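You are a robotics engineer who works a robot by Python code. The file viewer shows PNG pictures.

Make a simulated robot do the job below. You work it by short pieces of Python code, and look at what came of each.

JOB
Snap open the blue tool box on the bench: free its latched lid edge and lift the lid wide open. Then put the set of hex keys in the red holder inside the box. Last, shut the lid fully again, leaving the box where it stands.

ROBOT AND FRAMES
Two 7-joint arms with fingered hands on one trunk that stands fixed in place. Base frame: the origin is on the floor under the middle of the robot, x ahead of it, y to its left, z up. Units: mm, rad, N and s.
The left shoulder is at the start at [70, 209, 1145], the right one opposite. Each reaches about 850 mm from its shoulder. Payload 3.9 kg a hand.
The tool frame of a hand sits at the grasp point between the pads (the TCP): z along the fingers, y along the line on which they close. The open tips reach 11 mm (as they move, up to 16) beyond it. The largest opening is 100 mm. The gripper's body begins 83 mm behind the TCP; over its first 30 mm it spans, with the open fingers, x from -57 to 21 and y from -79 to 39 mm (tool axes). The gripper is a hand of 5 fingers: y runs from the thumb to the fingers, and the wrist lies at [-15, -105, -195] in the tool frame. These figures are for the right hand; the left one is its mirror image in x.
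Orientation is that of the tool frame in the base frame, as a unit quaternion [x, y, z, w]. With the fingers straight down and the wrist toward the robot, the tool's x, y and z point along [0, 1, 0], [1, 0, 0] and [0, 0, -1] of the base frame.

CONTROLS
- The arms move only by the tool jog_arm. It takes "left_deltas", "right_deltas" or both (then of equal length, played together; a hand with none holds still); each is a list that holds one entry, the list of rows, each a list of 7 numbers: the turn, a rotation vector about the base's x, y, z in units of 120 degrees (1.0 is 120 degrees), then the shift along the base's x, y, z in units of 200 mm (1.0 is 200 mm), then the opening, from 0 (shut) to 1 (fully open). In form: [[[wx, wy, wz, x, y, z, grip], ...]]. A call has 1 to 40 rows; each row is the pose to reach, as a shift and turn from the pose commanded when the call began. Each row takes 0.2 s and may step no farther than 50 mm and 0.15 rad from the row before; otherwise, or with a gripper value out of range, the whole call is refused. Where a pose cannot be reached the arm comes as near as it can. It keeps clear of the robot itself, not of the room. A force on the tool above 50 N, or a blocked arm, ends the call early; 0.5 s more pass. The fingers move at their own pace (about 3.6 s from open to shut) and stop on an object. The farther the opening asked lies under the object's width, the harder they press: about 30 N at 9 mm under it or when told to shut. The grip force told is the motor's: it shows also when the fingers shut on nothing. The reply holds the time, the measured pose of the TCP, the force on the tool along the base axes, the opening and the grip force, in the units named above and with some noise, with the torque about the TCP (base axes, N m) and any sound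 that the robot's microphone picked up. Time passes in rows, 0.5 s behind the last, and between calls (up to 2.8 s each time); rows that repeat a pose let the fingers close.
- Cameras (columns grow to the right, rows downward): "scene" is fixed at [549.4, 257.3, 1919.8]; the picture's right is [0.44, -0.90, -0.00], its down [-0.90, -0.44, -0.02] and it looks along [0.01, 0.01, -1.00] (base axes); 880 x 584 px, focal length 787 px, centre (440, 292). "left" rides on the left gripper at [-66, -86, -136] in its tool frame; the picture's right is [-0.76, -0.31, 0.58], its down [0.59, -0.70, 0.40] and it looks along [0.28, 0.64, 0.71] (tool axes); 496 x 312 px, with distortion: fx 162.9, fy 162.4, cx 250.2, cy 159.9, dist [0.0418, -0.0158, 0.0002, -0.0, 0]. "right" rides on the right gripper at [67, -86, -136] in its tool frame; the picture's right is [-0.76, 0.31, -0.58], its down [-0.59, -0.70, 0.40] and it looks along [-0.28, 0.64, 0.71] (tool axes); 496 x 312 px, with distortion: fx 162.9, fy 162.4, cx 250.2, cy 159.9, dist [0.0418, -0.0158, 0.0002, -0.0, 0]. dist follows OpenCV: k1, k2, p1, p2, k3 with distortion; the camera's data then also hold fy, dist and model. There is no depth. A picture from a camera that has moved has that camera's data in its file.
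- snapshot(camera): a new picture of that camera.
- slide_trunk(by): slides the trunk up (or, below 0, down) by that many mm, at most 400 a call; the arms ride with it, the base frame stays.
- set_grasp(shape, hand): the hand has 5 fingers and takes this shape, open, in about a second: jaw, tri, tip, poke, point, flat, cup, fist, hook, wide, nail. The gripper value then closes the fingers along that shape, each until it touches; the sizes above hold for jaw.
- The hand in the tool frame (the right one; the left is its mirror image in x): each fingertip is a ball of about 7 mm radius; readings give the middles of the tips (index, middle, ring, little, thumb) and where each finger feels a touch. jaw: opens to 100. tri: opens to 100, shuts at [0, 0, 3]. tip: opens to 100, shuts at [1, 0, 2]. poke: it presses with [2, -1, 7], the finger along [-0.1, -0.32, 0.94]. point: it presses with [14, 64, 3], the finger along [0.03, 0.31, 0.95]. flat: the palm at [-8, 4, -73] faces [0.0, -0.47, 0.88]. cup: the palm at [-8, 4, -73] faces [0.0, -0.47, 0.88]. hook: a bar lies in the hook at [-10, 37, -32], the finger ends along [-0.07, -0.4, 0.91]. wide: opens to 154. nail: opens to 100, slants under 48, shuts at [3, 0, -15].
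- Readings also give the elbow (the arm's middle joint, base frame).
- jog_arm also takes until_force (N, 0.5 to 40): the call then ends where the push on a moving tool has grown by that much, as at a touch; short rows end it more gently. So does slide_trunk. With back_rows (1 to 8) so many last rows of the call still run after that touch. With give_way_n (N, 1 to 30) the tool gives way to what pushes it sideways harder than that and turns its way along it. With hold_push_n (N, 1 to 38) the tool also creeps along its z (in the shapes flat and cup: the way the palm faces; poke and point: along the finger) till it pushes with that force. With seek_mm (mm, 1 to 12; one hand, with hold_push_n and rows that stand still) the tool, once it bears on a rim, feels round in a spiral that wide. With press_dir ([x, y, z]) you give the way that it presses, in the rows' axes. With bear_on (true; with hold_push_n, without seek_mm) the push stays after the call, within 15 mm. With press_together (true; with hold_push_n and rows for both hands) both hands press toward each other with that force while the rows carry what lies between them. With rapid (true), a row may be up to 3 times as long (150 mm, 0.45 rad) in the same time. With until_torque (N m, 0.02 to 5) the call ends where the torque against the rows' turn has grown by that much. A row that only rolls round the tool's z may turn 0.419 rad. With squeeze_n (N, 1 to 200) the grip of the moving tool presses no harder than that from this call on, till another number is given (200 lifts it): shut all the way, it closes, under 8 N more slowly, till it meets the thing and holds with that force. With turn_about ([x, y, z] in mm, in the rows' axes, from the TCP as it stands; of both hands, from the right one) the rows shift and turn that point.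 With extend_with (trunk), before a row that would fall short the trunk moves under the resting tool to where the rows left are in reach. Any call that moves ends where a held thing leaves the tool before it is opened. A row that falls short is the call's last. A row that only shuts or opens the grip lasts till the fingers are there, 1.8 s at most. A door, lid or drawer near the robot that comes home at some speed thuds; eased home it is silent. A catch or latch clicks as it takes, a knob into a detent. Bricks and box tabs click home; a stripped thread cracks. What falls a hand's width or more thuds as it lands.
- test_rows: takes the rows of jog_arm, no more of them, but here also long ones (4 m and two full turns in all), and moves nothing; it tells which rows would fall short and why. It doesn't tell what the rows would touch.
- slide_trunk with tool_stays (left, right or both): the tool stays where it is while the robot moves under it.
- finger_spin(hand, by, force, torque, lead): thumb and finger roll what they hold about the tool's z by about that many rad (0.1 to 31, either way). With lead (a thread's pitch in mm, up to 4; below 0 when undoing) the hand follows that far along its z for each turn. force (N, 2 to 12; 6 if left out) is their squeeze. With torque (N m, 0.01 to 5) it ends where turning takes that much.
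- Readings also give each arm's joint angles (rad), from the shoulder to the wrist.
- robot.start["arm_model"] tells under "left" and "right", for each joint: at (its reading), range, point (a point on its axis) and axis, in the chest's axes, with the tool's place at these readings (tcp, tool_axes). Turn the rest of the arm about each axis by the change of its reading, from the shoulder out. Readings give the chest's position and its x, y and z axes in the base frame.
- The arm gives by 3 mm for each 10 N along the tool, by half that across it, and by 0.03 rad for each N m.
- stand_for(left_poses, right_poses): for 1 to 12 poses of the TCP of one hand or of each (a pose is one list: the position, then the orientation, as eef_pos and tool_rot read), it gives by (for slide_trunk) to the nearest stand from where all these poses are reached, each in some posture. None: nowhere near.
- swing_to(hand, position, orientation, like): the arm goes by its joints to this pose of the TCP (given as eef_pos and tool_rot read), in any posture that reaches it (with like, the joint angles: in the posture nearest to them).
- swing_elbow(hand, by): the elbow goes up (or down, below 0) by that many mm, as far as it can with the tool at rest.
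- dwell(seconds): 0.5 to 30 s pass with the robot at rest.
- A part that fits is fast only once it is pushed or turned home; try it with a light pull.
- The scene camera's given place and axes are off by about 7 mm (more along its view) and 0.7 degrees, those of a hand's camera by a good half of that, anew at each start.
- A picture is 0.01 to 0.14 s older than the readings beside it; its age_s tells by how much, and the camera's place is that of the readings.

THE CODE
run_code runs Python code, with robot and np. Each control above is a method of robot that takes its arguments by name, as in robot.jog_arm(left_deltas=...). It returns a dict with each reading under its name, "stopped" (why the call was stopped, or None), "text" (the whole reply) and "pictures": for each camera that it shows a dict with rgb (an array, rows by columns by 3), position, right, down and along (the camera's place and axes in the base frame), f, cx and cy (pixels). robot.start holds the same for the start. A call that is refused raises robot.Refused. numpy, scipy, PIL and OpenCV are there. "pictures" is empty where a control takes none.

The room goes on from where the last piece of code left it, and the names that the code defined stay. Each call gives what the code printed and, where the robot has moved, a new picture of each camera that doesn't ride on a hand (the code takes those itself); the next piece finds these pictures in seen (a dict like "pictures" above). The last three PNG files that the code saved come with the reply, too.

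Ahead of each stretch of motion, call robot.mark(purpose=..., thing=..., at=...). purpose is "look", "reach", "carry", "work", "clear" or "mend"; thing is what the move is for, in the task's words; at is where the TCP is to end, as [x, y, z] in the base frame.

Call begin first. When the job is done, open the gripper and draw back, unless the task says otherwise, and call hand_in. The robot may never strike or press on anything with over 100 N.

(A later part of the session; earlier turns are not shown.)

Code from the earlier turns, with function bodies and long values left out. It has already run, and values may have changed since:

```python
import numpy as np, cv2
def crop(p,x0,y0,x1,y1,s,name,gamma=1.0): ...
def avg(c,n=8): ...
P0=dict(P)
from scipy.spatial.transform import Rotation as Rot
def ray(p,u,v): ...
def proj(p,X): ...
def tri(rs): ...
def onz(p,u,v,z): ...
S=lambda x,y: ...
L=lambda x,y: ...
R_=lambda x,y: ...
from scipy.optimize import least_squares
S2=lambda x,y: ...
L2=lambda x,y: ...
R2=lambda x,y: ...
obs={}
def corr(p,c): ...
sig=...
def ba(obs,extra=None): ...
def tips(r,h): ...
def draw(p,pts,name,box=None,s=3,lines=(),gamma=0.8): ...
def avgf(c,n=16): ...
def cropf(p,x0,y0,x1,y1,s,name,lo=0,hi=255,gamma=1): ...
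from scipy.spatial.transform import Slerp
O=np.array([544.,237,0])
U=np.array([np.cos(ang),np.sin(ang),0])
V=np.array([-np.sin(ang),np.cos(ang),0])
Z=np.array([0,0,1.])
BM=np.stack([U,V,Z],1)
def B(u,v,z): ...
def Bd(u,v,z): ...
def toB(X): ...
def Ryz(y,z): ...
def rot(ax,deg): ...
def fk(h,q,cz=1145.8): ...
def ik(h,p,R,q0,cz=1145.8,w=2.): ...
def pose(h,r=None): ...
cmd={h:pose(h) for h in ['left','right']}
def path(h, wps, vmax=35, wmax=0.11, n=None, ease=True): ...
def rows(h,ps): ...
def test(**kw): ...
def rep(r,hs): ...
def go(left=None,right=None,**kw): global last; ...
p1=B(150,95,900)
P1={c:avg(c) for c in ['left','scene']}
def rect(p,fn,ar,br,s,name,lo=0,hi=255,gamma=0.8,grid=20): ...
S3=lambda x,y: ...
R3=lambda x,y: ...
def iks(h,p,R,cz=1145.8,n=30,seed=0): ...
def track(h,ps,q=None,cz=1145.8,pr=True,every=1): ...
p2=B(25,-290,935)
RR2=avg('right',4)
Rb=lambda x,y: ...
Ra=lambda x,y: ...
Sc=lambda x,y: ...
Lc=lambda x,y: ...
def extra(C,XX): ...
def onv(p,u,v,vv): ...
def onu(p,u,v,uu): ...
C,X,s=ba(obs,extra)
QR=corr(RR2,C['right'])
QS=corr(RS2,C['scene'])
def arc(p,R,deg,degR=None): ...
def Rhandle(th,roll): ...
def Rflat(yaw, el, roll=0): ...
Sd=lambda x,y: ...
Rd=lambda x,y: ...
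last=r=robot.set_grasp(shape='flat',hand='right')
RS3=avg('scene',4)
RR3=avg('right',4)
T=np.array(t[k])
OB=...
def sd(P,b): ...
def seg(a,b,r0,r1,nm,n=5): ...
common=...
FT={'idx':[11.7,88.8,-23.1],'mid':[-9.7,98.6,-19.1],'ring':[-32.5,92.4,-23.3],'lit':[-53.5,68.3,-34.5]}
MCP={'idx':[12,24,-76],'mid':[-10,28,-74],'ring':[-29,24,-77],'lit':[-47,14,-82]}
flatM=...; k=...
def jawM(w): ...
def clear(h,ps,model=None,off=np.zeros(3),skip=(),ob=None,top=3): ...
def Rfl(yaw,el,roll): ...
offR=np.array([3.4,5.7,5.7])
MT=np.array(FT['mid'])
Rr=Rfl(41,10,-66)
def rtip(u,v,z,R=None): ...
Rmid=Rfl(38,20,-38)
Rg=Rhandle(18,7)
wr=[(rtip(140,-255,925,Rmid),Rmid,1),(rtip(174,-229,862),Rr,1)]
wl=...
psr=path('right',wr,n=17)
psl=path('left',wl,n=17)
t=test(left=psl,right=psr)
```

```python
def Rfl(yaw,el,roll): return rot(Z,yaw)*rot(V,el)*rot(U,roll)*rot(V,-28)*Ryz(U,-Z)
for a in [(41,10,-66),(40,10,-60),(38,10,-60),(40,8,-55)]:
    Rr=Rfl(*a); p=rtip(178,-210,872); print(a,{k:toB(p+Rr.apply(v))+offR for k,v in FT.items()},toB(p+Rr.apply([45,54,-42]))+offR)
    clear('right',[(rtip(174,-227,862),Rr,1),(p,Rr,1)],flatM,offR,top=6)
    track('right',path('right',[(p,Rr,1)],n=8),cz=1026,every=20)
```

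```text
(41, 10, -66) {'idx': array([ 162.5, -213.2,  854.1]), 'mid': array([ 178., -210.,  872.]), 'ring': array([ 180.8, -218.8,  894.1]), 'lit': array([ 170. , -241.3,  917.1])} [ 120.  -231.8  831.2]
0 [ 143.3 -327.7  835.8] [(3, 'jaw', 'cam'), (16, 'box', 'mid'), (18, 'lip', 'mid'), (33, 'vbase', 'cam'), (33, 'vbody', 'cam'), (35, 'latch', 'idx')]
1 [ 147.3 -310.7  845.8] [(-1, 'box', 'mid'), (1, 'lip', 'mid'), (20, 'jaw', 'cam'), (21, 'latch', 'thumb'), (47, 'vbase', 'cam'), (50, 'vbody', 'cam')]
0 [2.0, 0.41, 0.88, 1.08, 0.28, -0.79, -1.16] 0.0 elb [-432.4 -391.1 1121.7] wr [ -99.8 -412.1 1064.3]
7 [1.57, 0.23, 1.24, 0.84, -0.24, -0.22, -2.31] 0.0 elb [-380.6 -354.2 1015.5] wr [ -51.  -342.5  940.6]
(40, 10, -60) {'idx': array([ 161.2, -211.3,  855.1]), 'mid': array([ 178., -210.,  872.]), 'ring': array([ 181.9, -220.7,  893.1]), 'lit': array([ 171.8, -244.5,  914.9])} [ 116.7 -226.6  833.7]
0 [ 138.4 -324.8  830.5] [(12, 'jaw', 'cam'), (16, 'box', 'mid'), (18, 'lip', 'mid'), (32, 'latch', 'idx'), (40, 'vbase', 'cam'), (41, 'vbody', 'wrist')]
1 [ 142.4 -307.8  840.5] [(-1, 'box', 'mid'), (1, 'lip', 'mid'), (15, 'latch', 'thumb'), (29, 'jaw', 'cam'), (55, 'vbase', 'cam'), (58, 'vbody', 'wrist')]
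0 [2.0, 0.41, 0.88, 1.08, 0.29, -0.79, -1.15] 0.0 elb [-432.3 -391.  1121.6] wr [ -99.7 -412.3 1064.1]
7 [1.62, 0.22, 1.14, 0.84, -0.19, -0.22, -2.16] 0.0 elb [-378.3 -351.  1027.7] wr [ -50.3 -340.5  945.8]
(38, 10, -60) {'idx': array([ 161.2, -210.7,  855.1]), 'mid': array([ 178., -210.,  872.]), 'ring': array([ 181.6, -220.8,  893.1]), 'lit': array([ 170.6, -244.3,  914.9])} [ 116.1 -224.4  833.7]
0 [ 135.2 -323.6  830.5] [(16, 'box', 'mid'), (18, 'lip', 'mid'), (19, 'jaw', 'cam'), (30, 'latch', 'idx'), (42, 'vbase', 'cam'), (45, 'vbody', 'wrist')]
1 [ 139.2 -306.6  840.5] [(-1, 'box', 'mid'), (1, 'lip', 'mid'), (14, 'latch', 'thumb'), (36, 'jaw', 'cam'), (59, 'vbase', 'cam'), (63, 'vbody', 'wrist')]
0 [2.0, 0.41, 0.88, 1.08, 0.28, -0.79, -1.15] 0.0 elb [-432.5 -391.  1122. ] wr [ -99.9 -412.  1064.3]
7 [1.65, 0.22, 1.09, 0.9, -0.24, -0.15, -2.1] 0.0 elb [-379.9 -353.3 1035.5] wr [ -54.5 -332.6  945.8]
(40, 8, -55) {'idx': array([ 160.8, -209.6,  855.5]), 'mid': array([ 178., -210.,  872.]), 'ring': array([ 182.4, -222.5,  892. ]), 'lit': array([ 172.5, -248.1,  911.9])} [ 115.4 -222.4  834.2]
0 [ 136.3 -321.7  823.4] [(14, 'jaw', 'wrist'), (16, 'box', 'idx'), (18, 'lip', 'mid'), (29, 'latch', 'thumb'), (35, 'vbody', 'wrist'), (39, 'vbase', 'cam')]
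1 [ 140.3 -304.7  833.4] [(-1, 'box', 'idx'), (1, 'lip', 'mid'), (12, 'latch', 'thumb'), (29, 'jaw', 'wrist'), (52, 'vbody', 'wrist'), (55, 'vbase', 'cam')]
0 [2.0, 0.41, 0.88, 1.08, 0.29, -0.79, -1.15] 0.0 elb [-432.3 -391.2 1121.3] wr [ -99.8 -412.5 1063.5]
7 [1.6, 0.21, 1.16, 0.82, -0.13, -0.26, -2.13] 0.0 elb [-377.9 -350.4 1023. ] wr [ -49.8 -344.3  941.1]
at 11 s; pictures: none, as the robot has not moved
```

```python
Rr=Rfl(37,10,-69); p=rtip(180,-210,872); print({k:toB(p+Rr.apply(v))+offR for k,v in FT.items()})
Rmid=Rfl(36,8,-40)
wr=[(rtip(140,-238,935,Rmid),Rmid,1),(rtip(175,-225,864),Rr,1)]
psr=path('right',wr,n=17)
clear('right',psr+[(p,Rr,1)],flatM,offR,top=4)
track('right',psr+[(p,Rr,1)],cz=1026,every=4)
t=test(left=psl,right=psr)
```

```text
{'idx': array([ 164.9, -213. ,  853.8]), 'mid': array([ 180., -210.,  872.]), 'ring': array([ 181.6, -218.1,  894.5]), 'lit': array([ 168.7, -238.9,  917.9])}
0 [  25.5 -290.5  934.4] [(61, 'box', 'idx'), (94, 'latch', 'idx'), (106, 'spout', 'lit'), (122, 'jaw', 'thenar')]
1 [  28.9 -292.1  932.2] [(58, 'box', 'idx'), (91, 'latch', 'idx'), (104, 'spout', 'lit'), (120, 'jaw', 'thenar')]
2 [  34.5 -294.8  928.4] [(53, 'box', 'idx'), (85, 'latch', 'idx'), (101, 'spout', 'lit'), (116, 'lip', 'mid')]
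3 [  42.3 -298.6  922.9] [(44, 'box', 'thumb'), (77, 'latch', 'idx'), (98, 'spout', 'lit'), (108, 'lip', 'mid')]
4 [  50.6 -302.6  916.8] [(34, 'box', 'thumb'), (67, 'latch', 'thumb'), (94, 'spout', 'lit'), (99, 'lip', 'mid')]
5 [  58.8 -306.6  910.4] [(26, 'box', 'thumb'), (54, 'latch', 'thumb'), (89, 'lip', 'mid'), (90, 'spout', 'lit')]
6 [  67.  -310.6  903.7] [(22, 'box', 'thumb'), (42, 'latch', 'thumb'), (79, 'lip', 'mid'), (86, 'spout', 'lit')]
7 [  75.1 -314.5  896.9] [(20, 'box', 'idx'), (31, 'latch', 'thumb'), (68, 'lip', 'mid'), (81, 'jaw', 'thenar')]
8 [  83.1 -318.4  889.9] [(21, 'box', 'idx'), (23, 'latch', 'thumb'), (58, 'lip', 'idx'), (68, 'jaw', 'cam')]
9 [  91.2 -322.1  882.7] [(21, 'latch', 'thumb'), (22, 'box', 'idx'), (47, 'lip', 'idx'), (54, 'jaw', 'cam')]
10 [  99.8 -324.4  875.1] [(22, 'box', 'idx'), (23, 'latch', 'thumb'), (36, 'lip', 'idx'), (41, 'jaw', 'cam')]
11 [ 109.  -325.5  867.2] [(21, 'box', 'idx'), (24, 'latch', 'thumb'), (25, 'lip', 'mid'), (30, 'jaw', 'cam')]
12 [ 118.5 -325.7  859. ] [(15, 'lip', 'mid'), (20, 'box', 'idx'), (25, 'jaw', 'cam'), (25, 'latch', 'thumb')]
13 [ 127.5 -325.4  851.1] [(12, 'lip', 'mid'), (18, 'box', 'mid'), (21, 'jaw', 'cam'), (26, 'latch', 'thumb')]
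14 [ 134.  -325.   845.4] [(12, 'lip', 'mid'), (16, 'box', 'mid'), (19, 'jaw', 'cam'), (30, 'latch', 'idx')]
15 [ 137.9 -324.7  841.8] [(14, 'box', 'mid'), (14, 'lip', 'mid'), (17, 'jaw', 'cam'), (30, 'latch', 'idx')]
16 [ 139.2 -324.6  840.7] [(14, 'box', 'mid'), (15, 'lip', 'mid'), (16, 'jaw', 'cam'), (30, 'latch', 'idx')]
17 [ 144.2 -309.6  848.7] [(-1, 'box', 'mid'), (1, 'lip', 'mid'), (20, 'latch', 'idx'), (31, 'jaw', 'cam')]
0 [2.0, 0.42, 0.88, 1.09, 0.3, -0.81, -1.12] 0.0 elb [-434.5 -392.4 1123.2] wr [-101.9 -415.1 1066.8]
4 [2.0, 0.38, 0.86, 1.11, 0.17, -0.61, -1.32] 0.0 elb [-426.7 -384.1 1124.4] wr [ -95.5 -394.  1056.9]
8 [1.94, 0.35, 0.87, 1.13, -0.03, -0.31, -1.64] 0.0 elb [-415.3 -379.1 1109.6] wr [ -89.1 -367.7 1021. ]
12 [1.75, 0.32, 1.03, 1.05, -0.27, -0.09, -1.99] 0.0 elb [-398.6 -375.4 1060.7] wr [ -75.5 -347.7  964.9]
16 [1.57, 0.29, 1.23, 0.94, -0.44, -0.07, -2.21] 0.0 elb [-389.6 -367.  1015.6] wr [ -63.6 -340.6  929.9]
17 [1.61, 0.25, 1.17, 0.94, -0.42, -0.04, -2.18] 0.0 elb [-383.4 -358.7 1025.9] wr [ -58.6 -325.6  937.9]
every row is in reach
left fingertips at the last pose, as now bent (base frame): [[744.0, 164.0, 956.0], [761.0, 170.0, 957.0], [775.0, 174.0, 966.0], [782.0, 179.0, 991.0], [701.0, 268.0, 969.0]]
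right fingertips at the last pose, as now bent (base frame): [[788.0, 96.0, 841.0], [800.0, 105.0, 859.0], [804.0, 98.0, 881.0], [803.0, 75.0, 905.0], [755.0, 60.0, 815.0]]
at 11 s; pictures: scene
```

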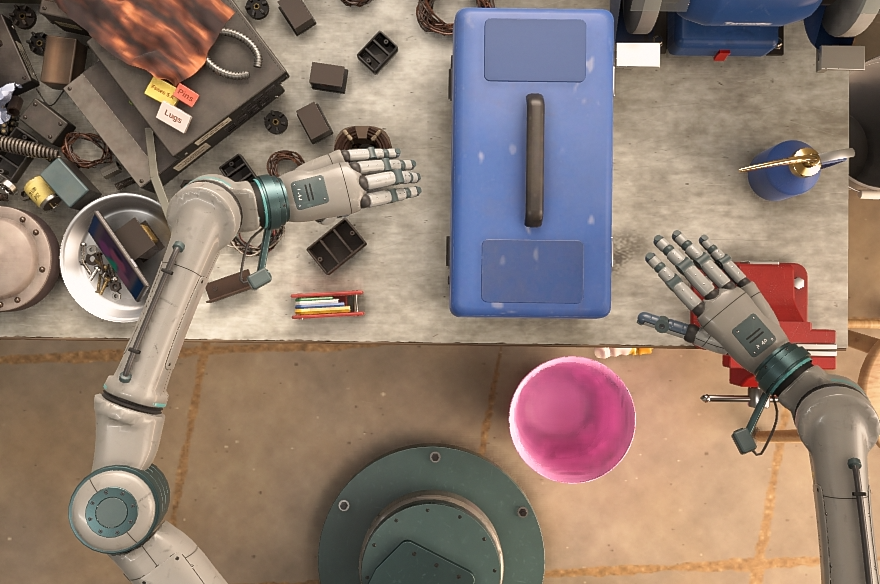

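```python
wr=[(rtip(140,-245,940,Rmid),Rmid,1),(rtip(176,-225,867),Rr,1)]
psr=path('right',wr,n=17)
robot.mark(purpose='reach',thing='lid edge and lid handle of the blue tool box',at=psr[-1][0].tolist())
r=go(left=psl,right=psr)
print(r['left_fingertips'],r['right_fingertips'],r['left_joint angles'],r['right_joint angles'],r['chest position'])
print(toB(tips(r,'left'))); print(toB(tips(r,'right'))+offR)
RS4=avg('scene',4); RR4=avg('right',4); RL4=avg('left',4)
def boxlines(b):
    u0,u1,v0,v1,z0,z1=b
    return [[B(u0,v0,z),B(u1,v0,z),B(u1,v1,z),B(u0,v1,z),B(u0,v0,z)] for z in (z0,z1)]
LN=boxlines(OB['lip'])+boxlines([68,107,-209,-204,850,898.5])+[[B(10,-204.5,878),B(384,-204.5,878)]]
LH=boxlines([130,266,-109.7,-88.7,947,947])
draw(corr(RS4,C['scene']),np.vstack([tips(r,'right')+BM@offR,tips(r,'left')]),'a.png',box=(460,120,800,420),s=4)
draw(RR4,tips(r,'right'),'b.png',s=3,lines=[np.array(l)-BM@offR for l in LN])
draw(corr(RL4,C['left']),tips(r,'left'),'c.png',box=(150,60,400,260),s=6,lines=LH)
```

```text
t 14.5 stopped: None
left tcpB [152.2 -99.1 963.3] F_B [ 0.3  0.8 -0.3] M [0.0, 0.02, 0.03] w 41.3 gf 0.2
right tcpB [ 140.8 -326.1  843.6] F_B [0.4 0.2 0.4] M [0.01, -0.01, -0.01] w 0.0 gf 0.0
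   left joints allow a turn about the tool's z of : [0.175, -2.618]
   right joints allow a turn about the tool's z of : [0.873, -1.047]
[[-6.0, 26.3, 4.0], [10.8, 28.4, 4.1], [27.4, 29.8, 1.3], [42.8, 29.8, -12.5], [0.5, -29.1, 2.8]] [[12.0, 92.9, -27.8], [-11.7, 102.8, -22.7], [-32.0, 94.1, -25.8], [-55.5, 73.2, -39.4], [40.2, 56.6, -45.3]] [2.037, 0.48, 1.011, 0.813, -0.426, -1.29, -0.712] [1.581, 0.281, 1.215, 0.929, -0.421, -0.077, -2.208] [-0.1, 0.7, 1025.7]
[[ 147.6 -124.4  954.4]
 [ 163.6 -127.3  959.2]
 [ 178.5 -129.7  966.7]
 [ 188.9 -132.   984.4]
 [ 153.7  -69.9  964.5]]
[[ 159.7 -223.9  850.6]
 [ 176.6 -221.8  870.5]
 [ 177.2 -232.2  890.2]
 [ 164.6 -249.7  916.9]
 [ 119.  -243.5  831.2]]
at 15 s; pictures: scene, a.png, b.png, c.png
```

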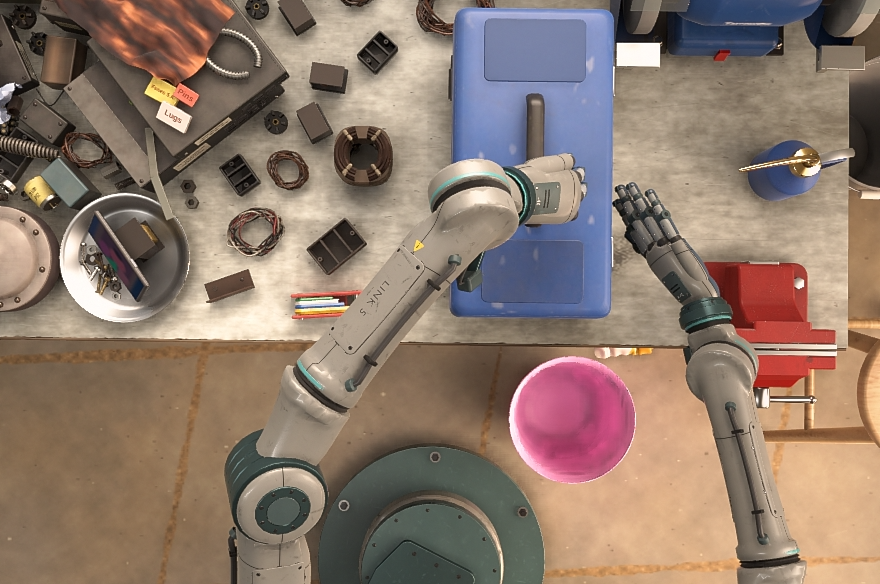

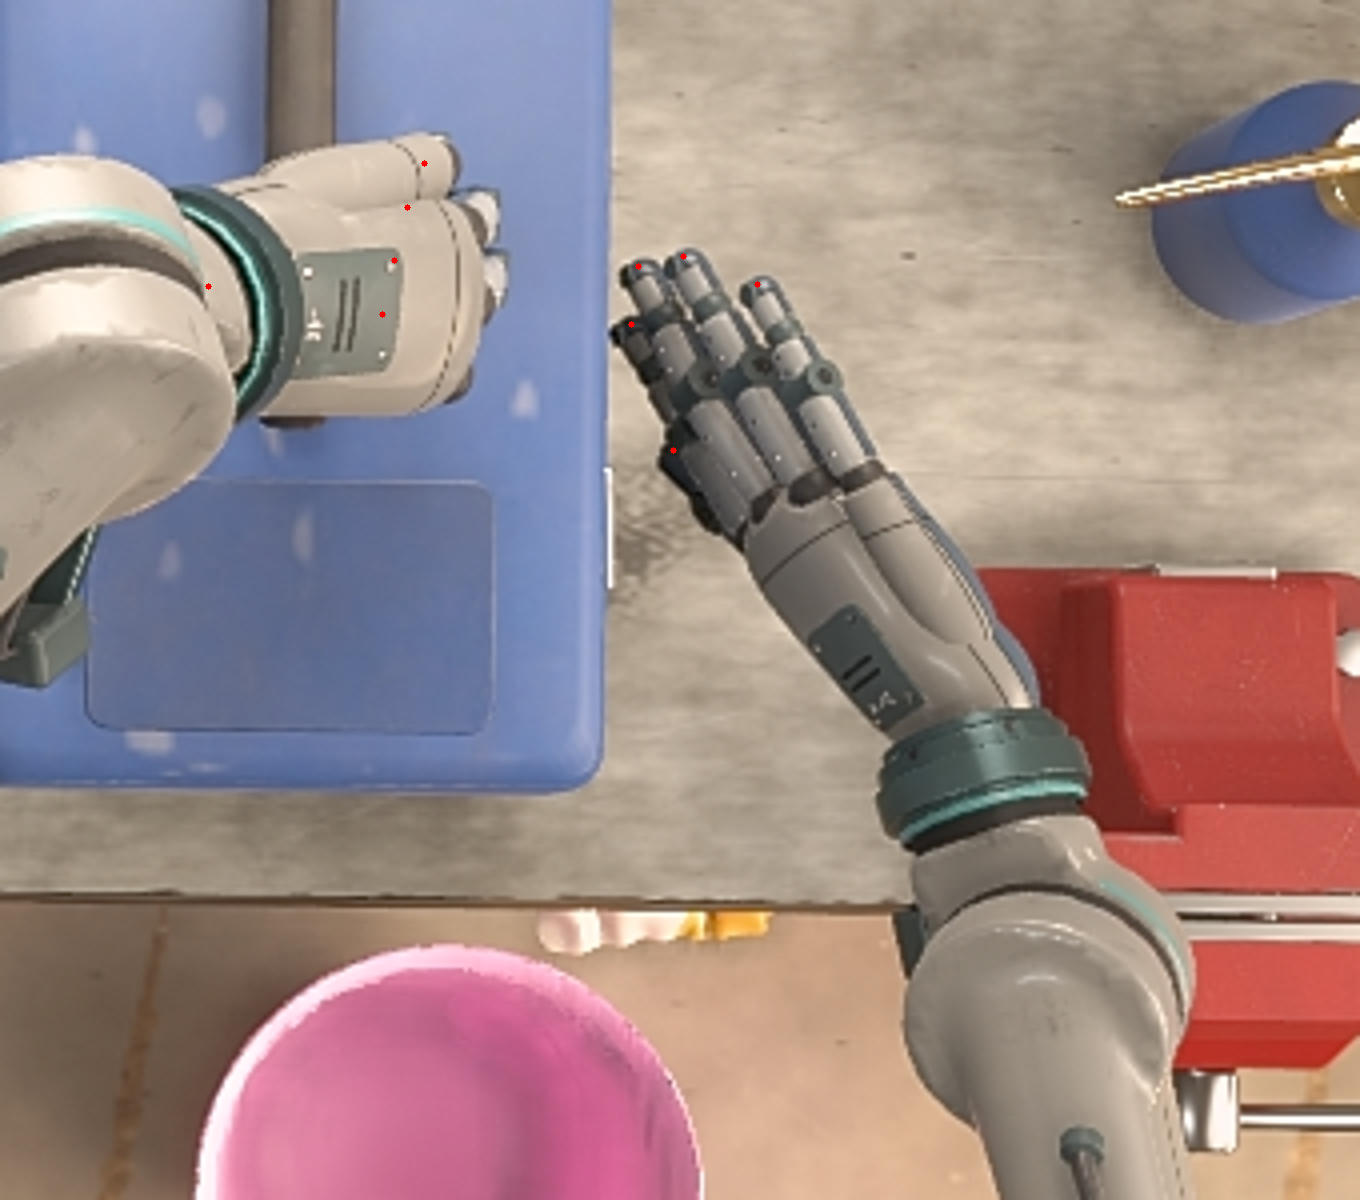

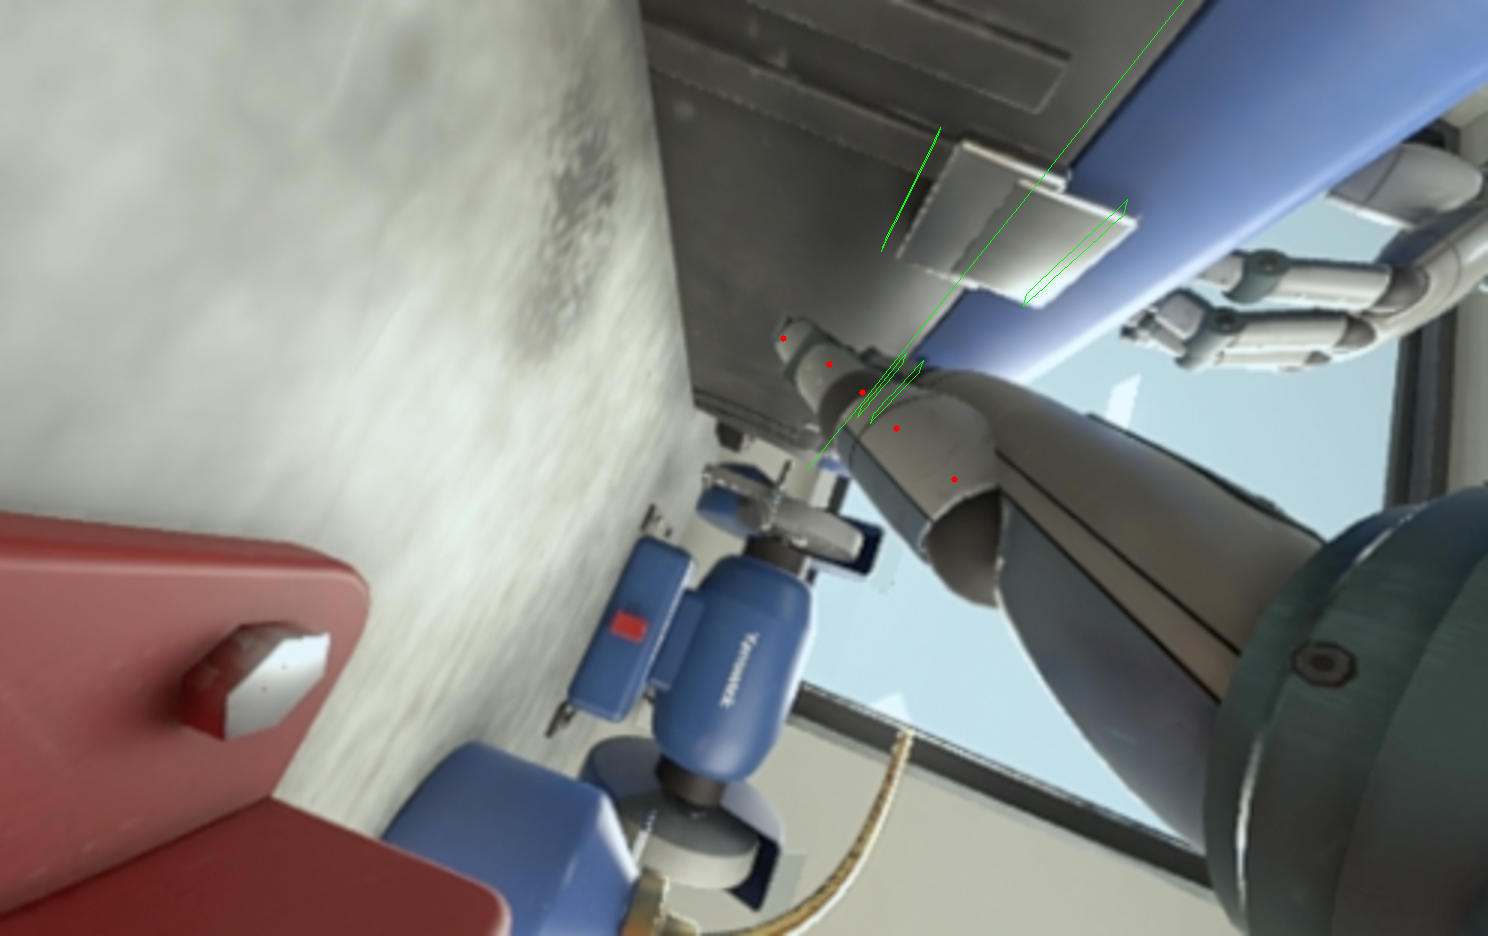

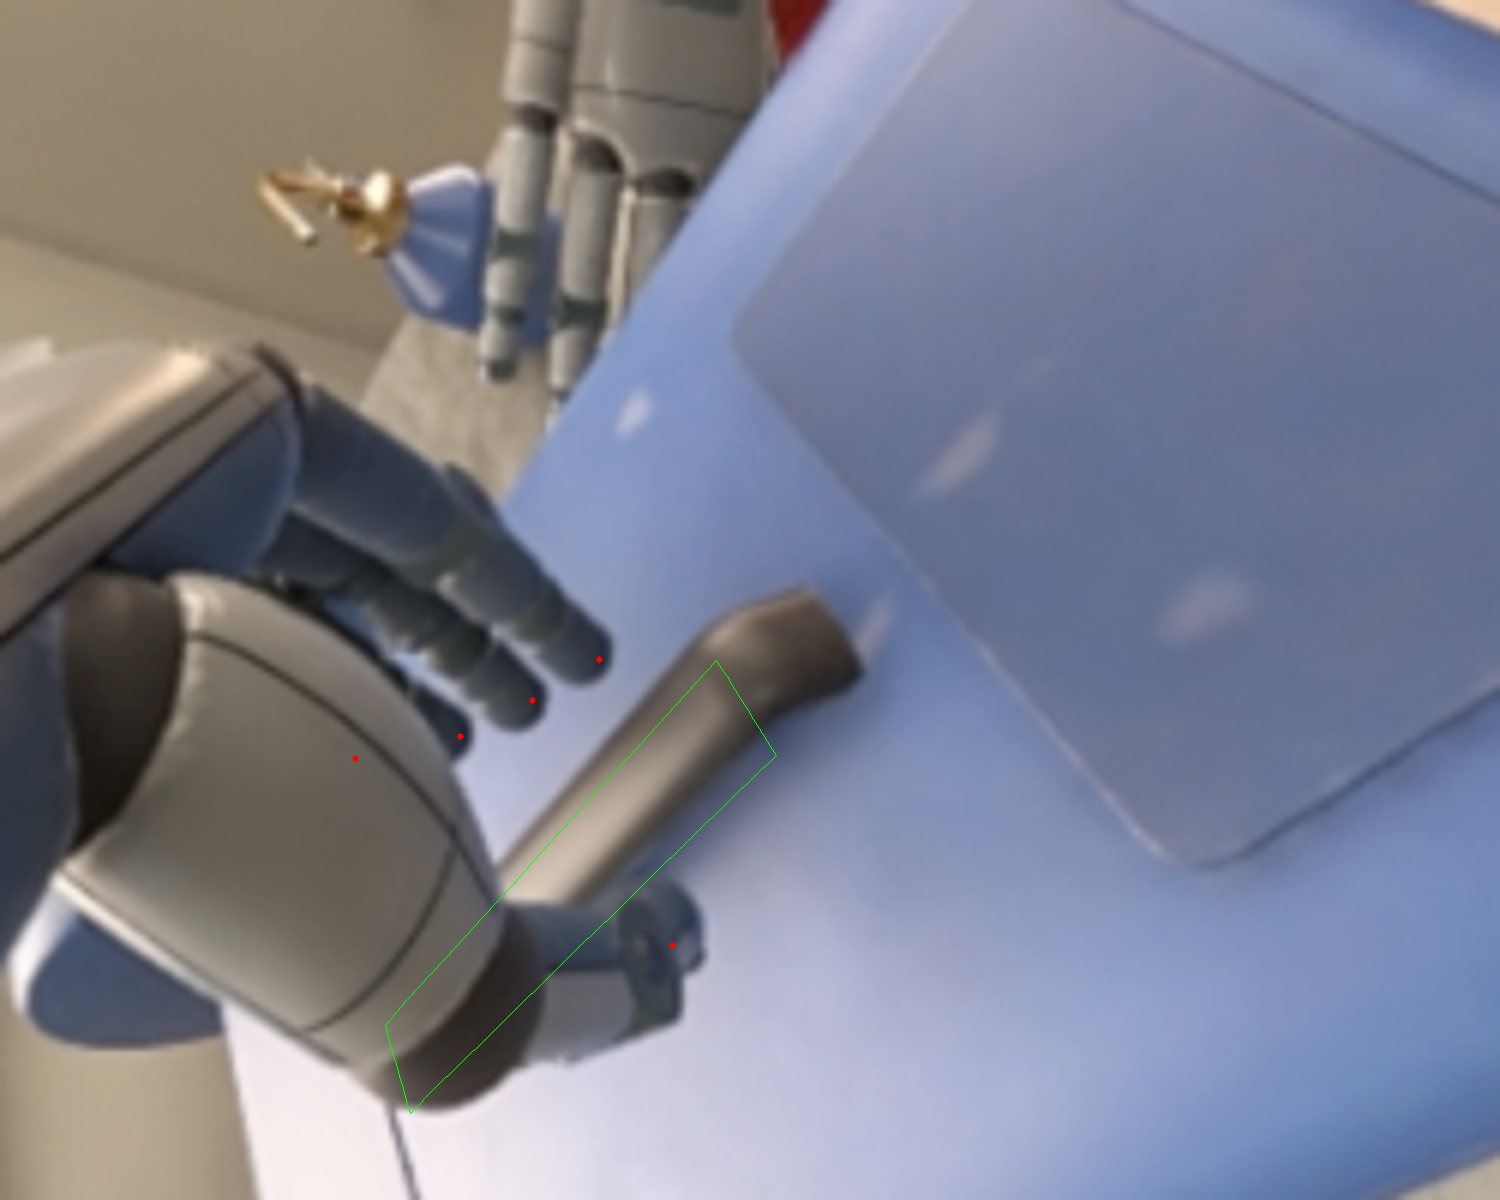

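```python
r4=last
Le=lambda x,y:(x/6+150,y/6+60); Se=lambda x,y:(x/4+460,y/4+120); Re=lambda x,y:(x/3,y/3); Ld=lambda x,y:(x/5+160,y/5+90)
def camtool(p,r,h):
    pp,R=pose(h,r); q=dict(p); q['position']=R.inv().apply(p['position']-pp)
    for k in ('right','down','along'): q[k]=R.inv().apply(p[k])
    return q
CT={'left':camtool(RL4,r4,'left'),'right':camtool(RR4,r4,'right')}
print(CT['left']['position'],CT['right']['position'])
def armerr(p,c,e):
    q=dict(p); R=Rot.from_rotvec(e[3:]); q['position']=c+R.apply(p['position']-c)+BM@e[:3]
    for k in ('right','down','along'): q[k]=R.apply(p[k])
    return q
def fit(h,views,own,sc):
    # views: (picture, tcp, [(X,uv)]); own: [(tool pt,uv,sigma)]; sc: [(view index, world pt by readings, scene uv)]
    se=np.array([4,4,4,.006,.006,.006])
    def f(x):
        m=x[:6]*sig[h]; r=[x]
        for i,(p,c,ob) in enumerate(views):
            q=armerr(corr(p,m),c,x[6+6*i:12+6*i]*se)
            r.append((proj(q,np.array([o[0] for o in ob]))-np.array([o[1] for o in ob])).ravel()/.7)
        q=corr(CT[h],m)
        for t,uv,sg in own: r.append((proj(q,np.array(t,float))[0]-uv)/sg)
        for i,Xw,uv in sc:
            e=x[6+6*i:12+6*i]*se; c=views[i][1]
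            r.append((proj(QS,c+Rot.from_rotvec(e[3:]).apply(Xw-c)+BM@e[:3])[0]-uv)/1.)
        return np.concatenate(r)
    s=least_squares(f,np.zeros(6+6*len(views)),loss='soft_l1')
    print(h,'mount',s.x[:6],'rms',np.sqrt(np.mean(s.fun[len(s.x):]**2)))
    E=s.x[6:].reshape(-1,6)*se; print(E*[1,1,1,1000,1000,1000])
    return s.x[:6]*sig[h],E
def old(p): return [(X[k],uv) for k in obs for pp,c,uv in obs[k] if pp is p]
VL=[(P0['left'],pose('left',robot.start)[0],old(P0['left'])),(P1['left'],p1,old(P1['left'])),
 (RL4,pose('left')[0],[(X['m0'],Le(1207,610)),(X['m1'],Le(962,455)),(X['m2'],Le(634,412)),(X['c1'],Le(1185,868)),(X['c2'],Le(730,338))])]
ownL=[([-5.8,54.8,.1],Ld(392,303),1),([11,56.7,3.9],Ld(352,346),1),([27.6,58.1,.1],Ld(297,378),1),([-6,26.3,4],Le(581,655),1),([10.8,28.4,4.1],Le(517,701),1),([27.4,29.8,1.3],Le(446,733),1.5)]
mL,EL=fit('left',VL,ownL,[])
T4=tips(r4,'right')
T2=np.array([B(58.9,-254.3,956.4),B(71.8,-264.8,954.1),B(82.2,-279.3,956.4)])
VR=[(P0['right'],pose('right',robot.start)[0],old(P0['right'])),(RR2,p2,old(RR2)),
 (RR4,pose('right')[0],[(X['la1'],Re(1134,227)),(X['la2'],Re(1036,308)),(X['bolt'],Re(276,678)),(B(382.2,-389,784),Re(630,627))])]
ownR=[([6,55,.3],Rd(612,664),1),([-10.4,56.8,3.7],Rd(654,704),1),([-28.2,56.4,1.1],Rd(706,735),1)]
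sc=[(1,T2[0],Sd(1268,598)),(1,T2[1],Sd(1300,555)),(1,T2[2],Sd(1350,524)),(2,T4[1],Se(640,277)),(2,T4[2],Se(688,268)),(2,T4[3],Se(761,295))]
mR,ER=fit('right',VR,ownR,sc)
e=ER[2]; c=pose('right')[0]; T4t=c+Rot.from_rotvec(e[3:]).apply(T4-c)+BM@e[:3]; print(toB(T4t))
e=EL[2]; c=pose('left')[0]; TL=c+Rot.from_rotvec(e[3:]).apply(tips(r4,'left')-c)+BM@e[:3]; print(toB(TL))
qr=armerr(corr(RR4,mR),pose('right')[0],ER[2]); ql=armerr(corr(RL4,mL),pose('left')[0],EL[2])
draw(qr,np.vstack([T4t,TL]),'b.png',box=(240,0,496,170),s=6,lines=LN)
draw(ql,np.vstack([T4t,TL]),'c.png',box=(150,60,400,260),s=6,lines=LH)
```

```text
[ -66.8  -85.6 -135.4] [  66.8  -84.8 -136.6]
left mount [ 1.3  0.6  0.2 -0.1  0.1 -0.1] rms 0.6336934657045734
[[ 1.9  1.3  1.   1.4 -1.3 -0.7]
 [ 2.3 -0.3  2.  -0.4 -0.7  0.6]
 [ 2.9  4.6  3.8 -1.   0.6  2. ]]
right mount [-1.6  0.5 -1.5 -0.3 -1.4 -1.4] rms 0.6101336673499601
[[ 2.9  1.2  2.5  0.3 -4.4  0.9]
 [ 1.8  4.9  4.7 -4.2  2.4  0.7]
 [ 1.2  4.5  5.  -5.  -3.3  1.2]]
[[ 157.4 -225.1  849.4]
 [ 174.3 -222.8  869.2]
 [ 174.8 -233.1  889. ]
 [ 162.3 -250.4  915.8]
 [ 116.8 -244.8  830. ]]
[[ 150.5 -119.9  958.2]
 [ 166.5 -122.7  963. ]
 [ 181.5 -125.1  970.5]
 [ 191.9 -127.3  988.2]
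 [ 156.5  -65.3  968.3]]
at 15 s; pictures: b.png, c.png
```

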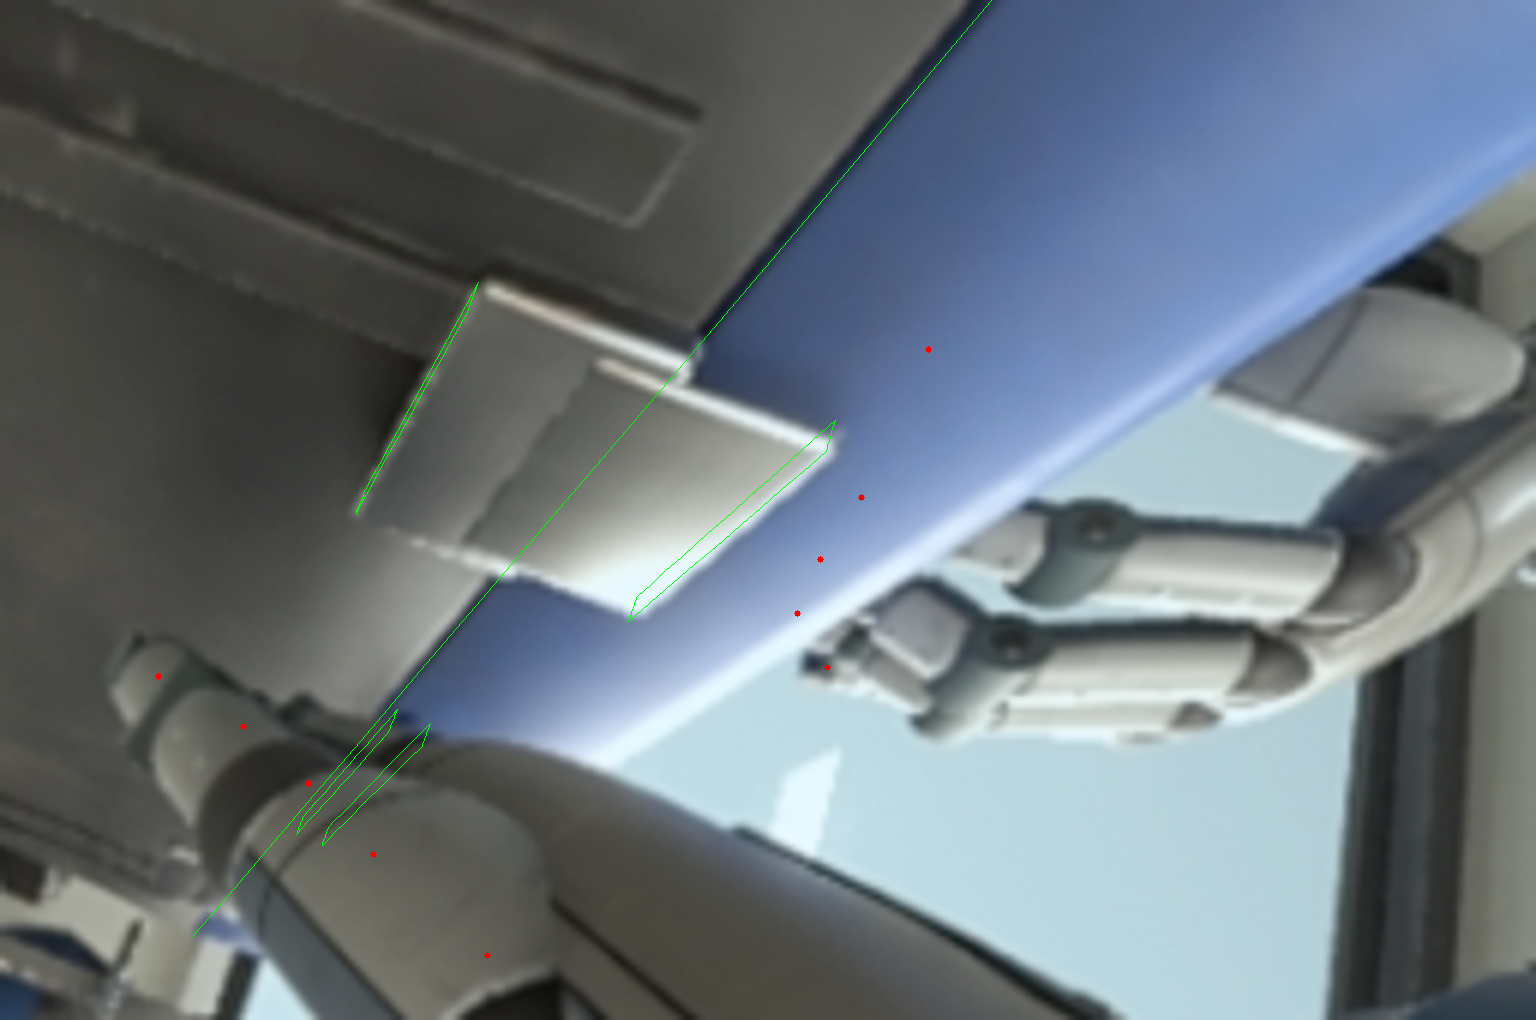

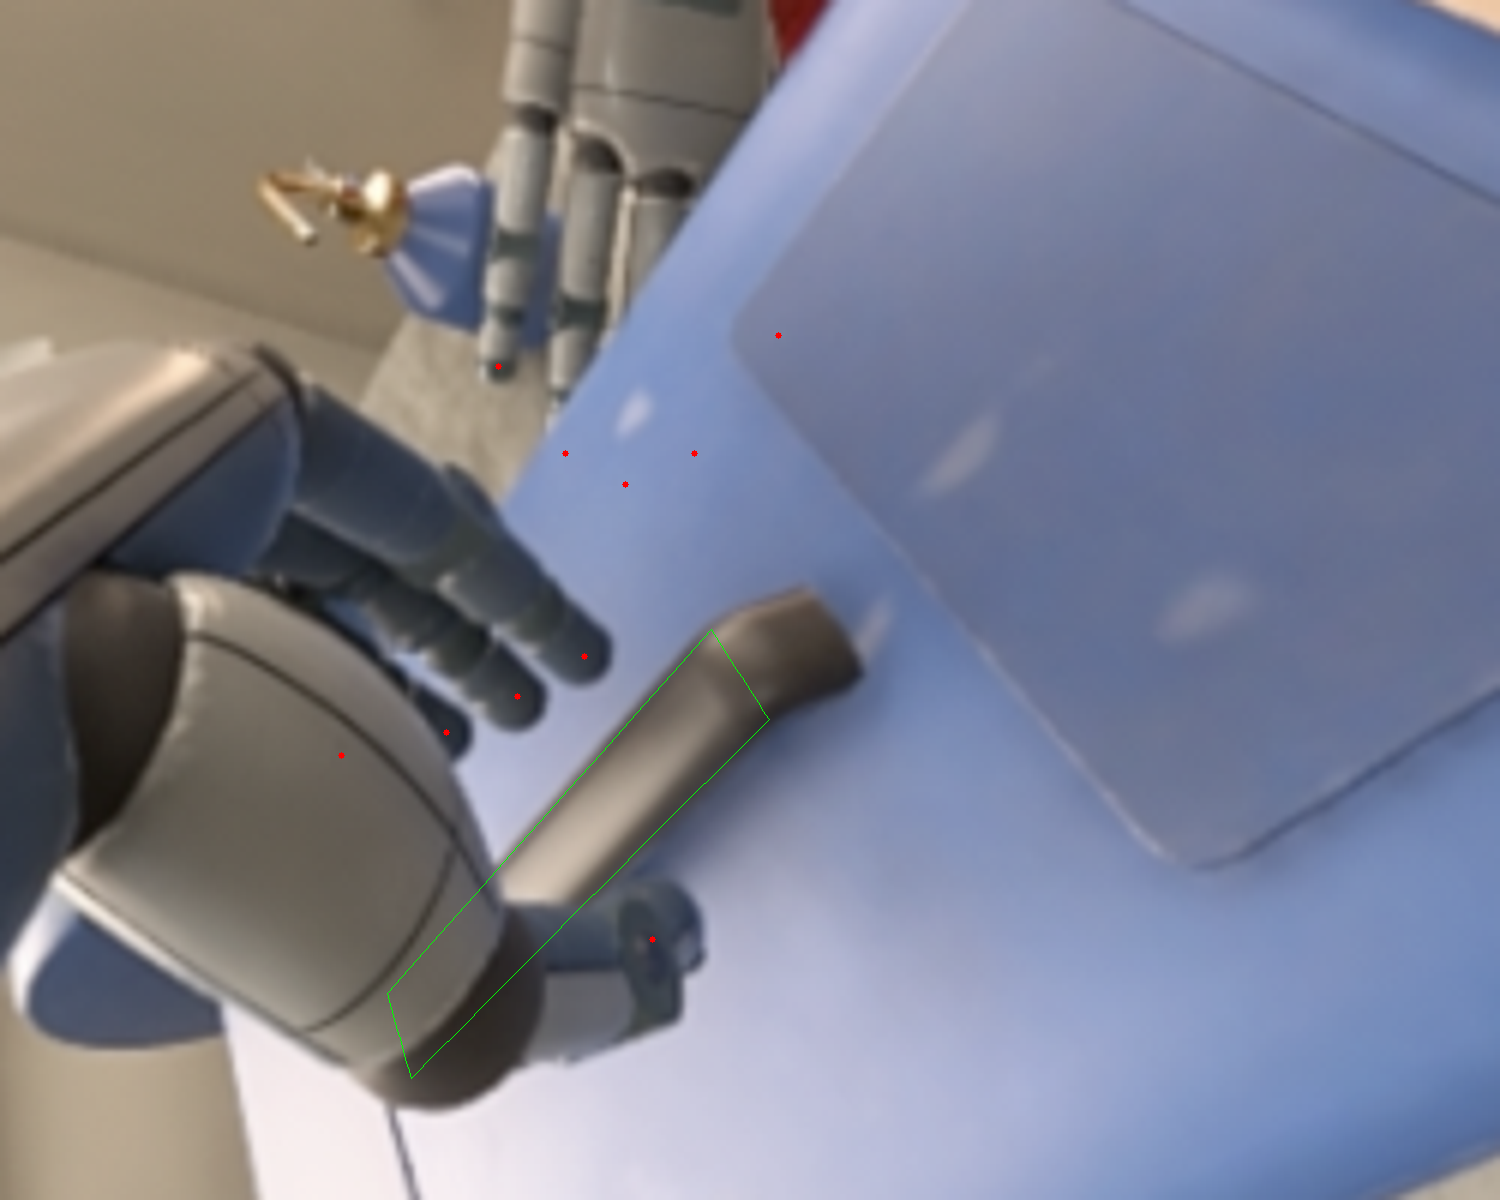

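```python
dO=BM@np.array([2,4.5,4.4]); O=O-dO; offR=np.array([-.8,0,.6]); offL=np.array([.9,.1,-.6])
for k in X: X[k]=X[k]-dO
def cam(c,n=4):
    p=avg(c,n)
    if c=='scene': q=corr(p,C['scene']); q['position']=q['position']-dO; return q
    return corr(p,mL if c=='left' else mR)
LN=boxlines(OB['lip'])+boxlines([68,107,-209,-204,850,898.5])+[[B(10,-204.5,878),B(384,-204.5,878)]]
LH=boxlines([130,266,-109.7,-88.7,947,947])
print(toB(cmd['left'][0]),toB(cmd['right'][0]))
Rg=Rhandle(18,5); pg=cmd['left'][0]+Bd(0,-5.9,-17.5)
pr=cmd['right'][0]+Bd(7,10.5,0.5)
psl=path('left',[(pg,Rg,.36)],n=5)+[(pg,Rg,0.)]*2
psr=path('right',[(pr,Rr,1)],n=5)+[(pr,Rr,1)]*2
robot.mark(purpose='reach',thing='lid edge and lid handle of the blue tool box',at=pr.tolist())
r=go(left=psl,right=psr)
print(toB(tips(r,'left'))+offL); print(toB(tips(r,'right'))+offR)
q5l,q5r,q5s=cam('left'),cam('right'),cam('scene')
draw(q5r,tips(r,'right'),'b.png',box=(180,0,436,170),s=6,lines=LN)
draw(q5l,tips(r,'left'),'c.png',box=(150,60,400,260),s=6,lines=LH)
```

```text
[156.  -95.  969.4] [ 142.2 -320.1  848.1]
t 17.9 stopped: None
left tcpB [ 155.6 -100.7  953.2] F_B [-0.2  0.2  1.7] M [0.02, 0.0, 0.0] w 17.6 gf 10.6
right tcpB [ 150.2 -310.4  849.8] F_B [ 0.1  0.3 -0.2] M [0.02, 0.03, -0.04] w 0.0 gf 0.1
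   left_mean force : [-0.13, 0.06, 0.4]
   left_touch : [[-6.2, 8.9, 4.2], [10.7, 9.8, 5.7], None, None, [-0.4, -13.0, 4.6]]
   right_mean force : [0.08, -0.11, 0.39]
   left joints allow a turn about the tool's z of : [0.175, -1.745]
   right joints allow a turn about the tool's z of : [0.698, -0.873]
[[ 152.5 -114.5  945.7]
 [ 168.3 -115.2  950.6]
 [ 182.4 -109.4  960.9]
 [ 192.9 -113.6  974.9]
 [ 157.2  -83.1  951.9]]
[[ 165.  -214.   851.7]
 [ 181.9 -211.8  871.6]
 [ 182.4 -222.2  891.3]
 [ 169.9 -239.7  918. ]
 [ 124.3 -233.5  832.3]]
at 18 s; pictures: scene, b.png, c.png
```

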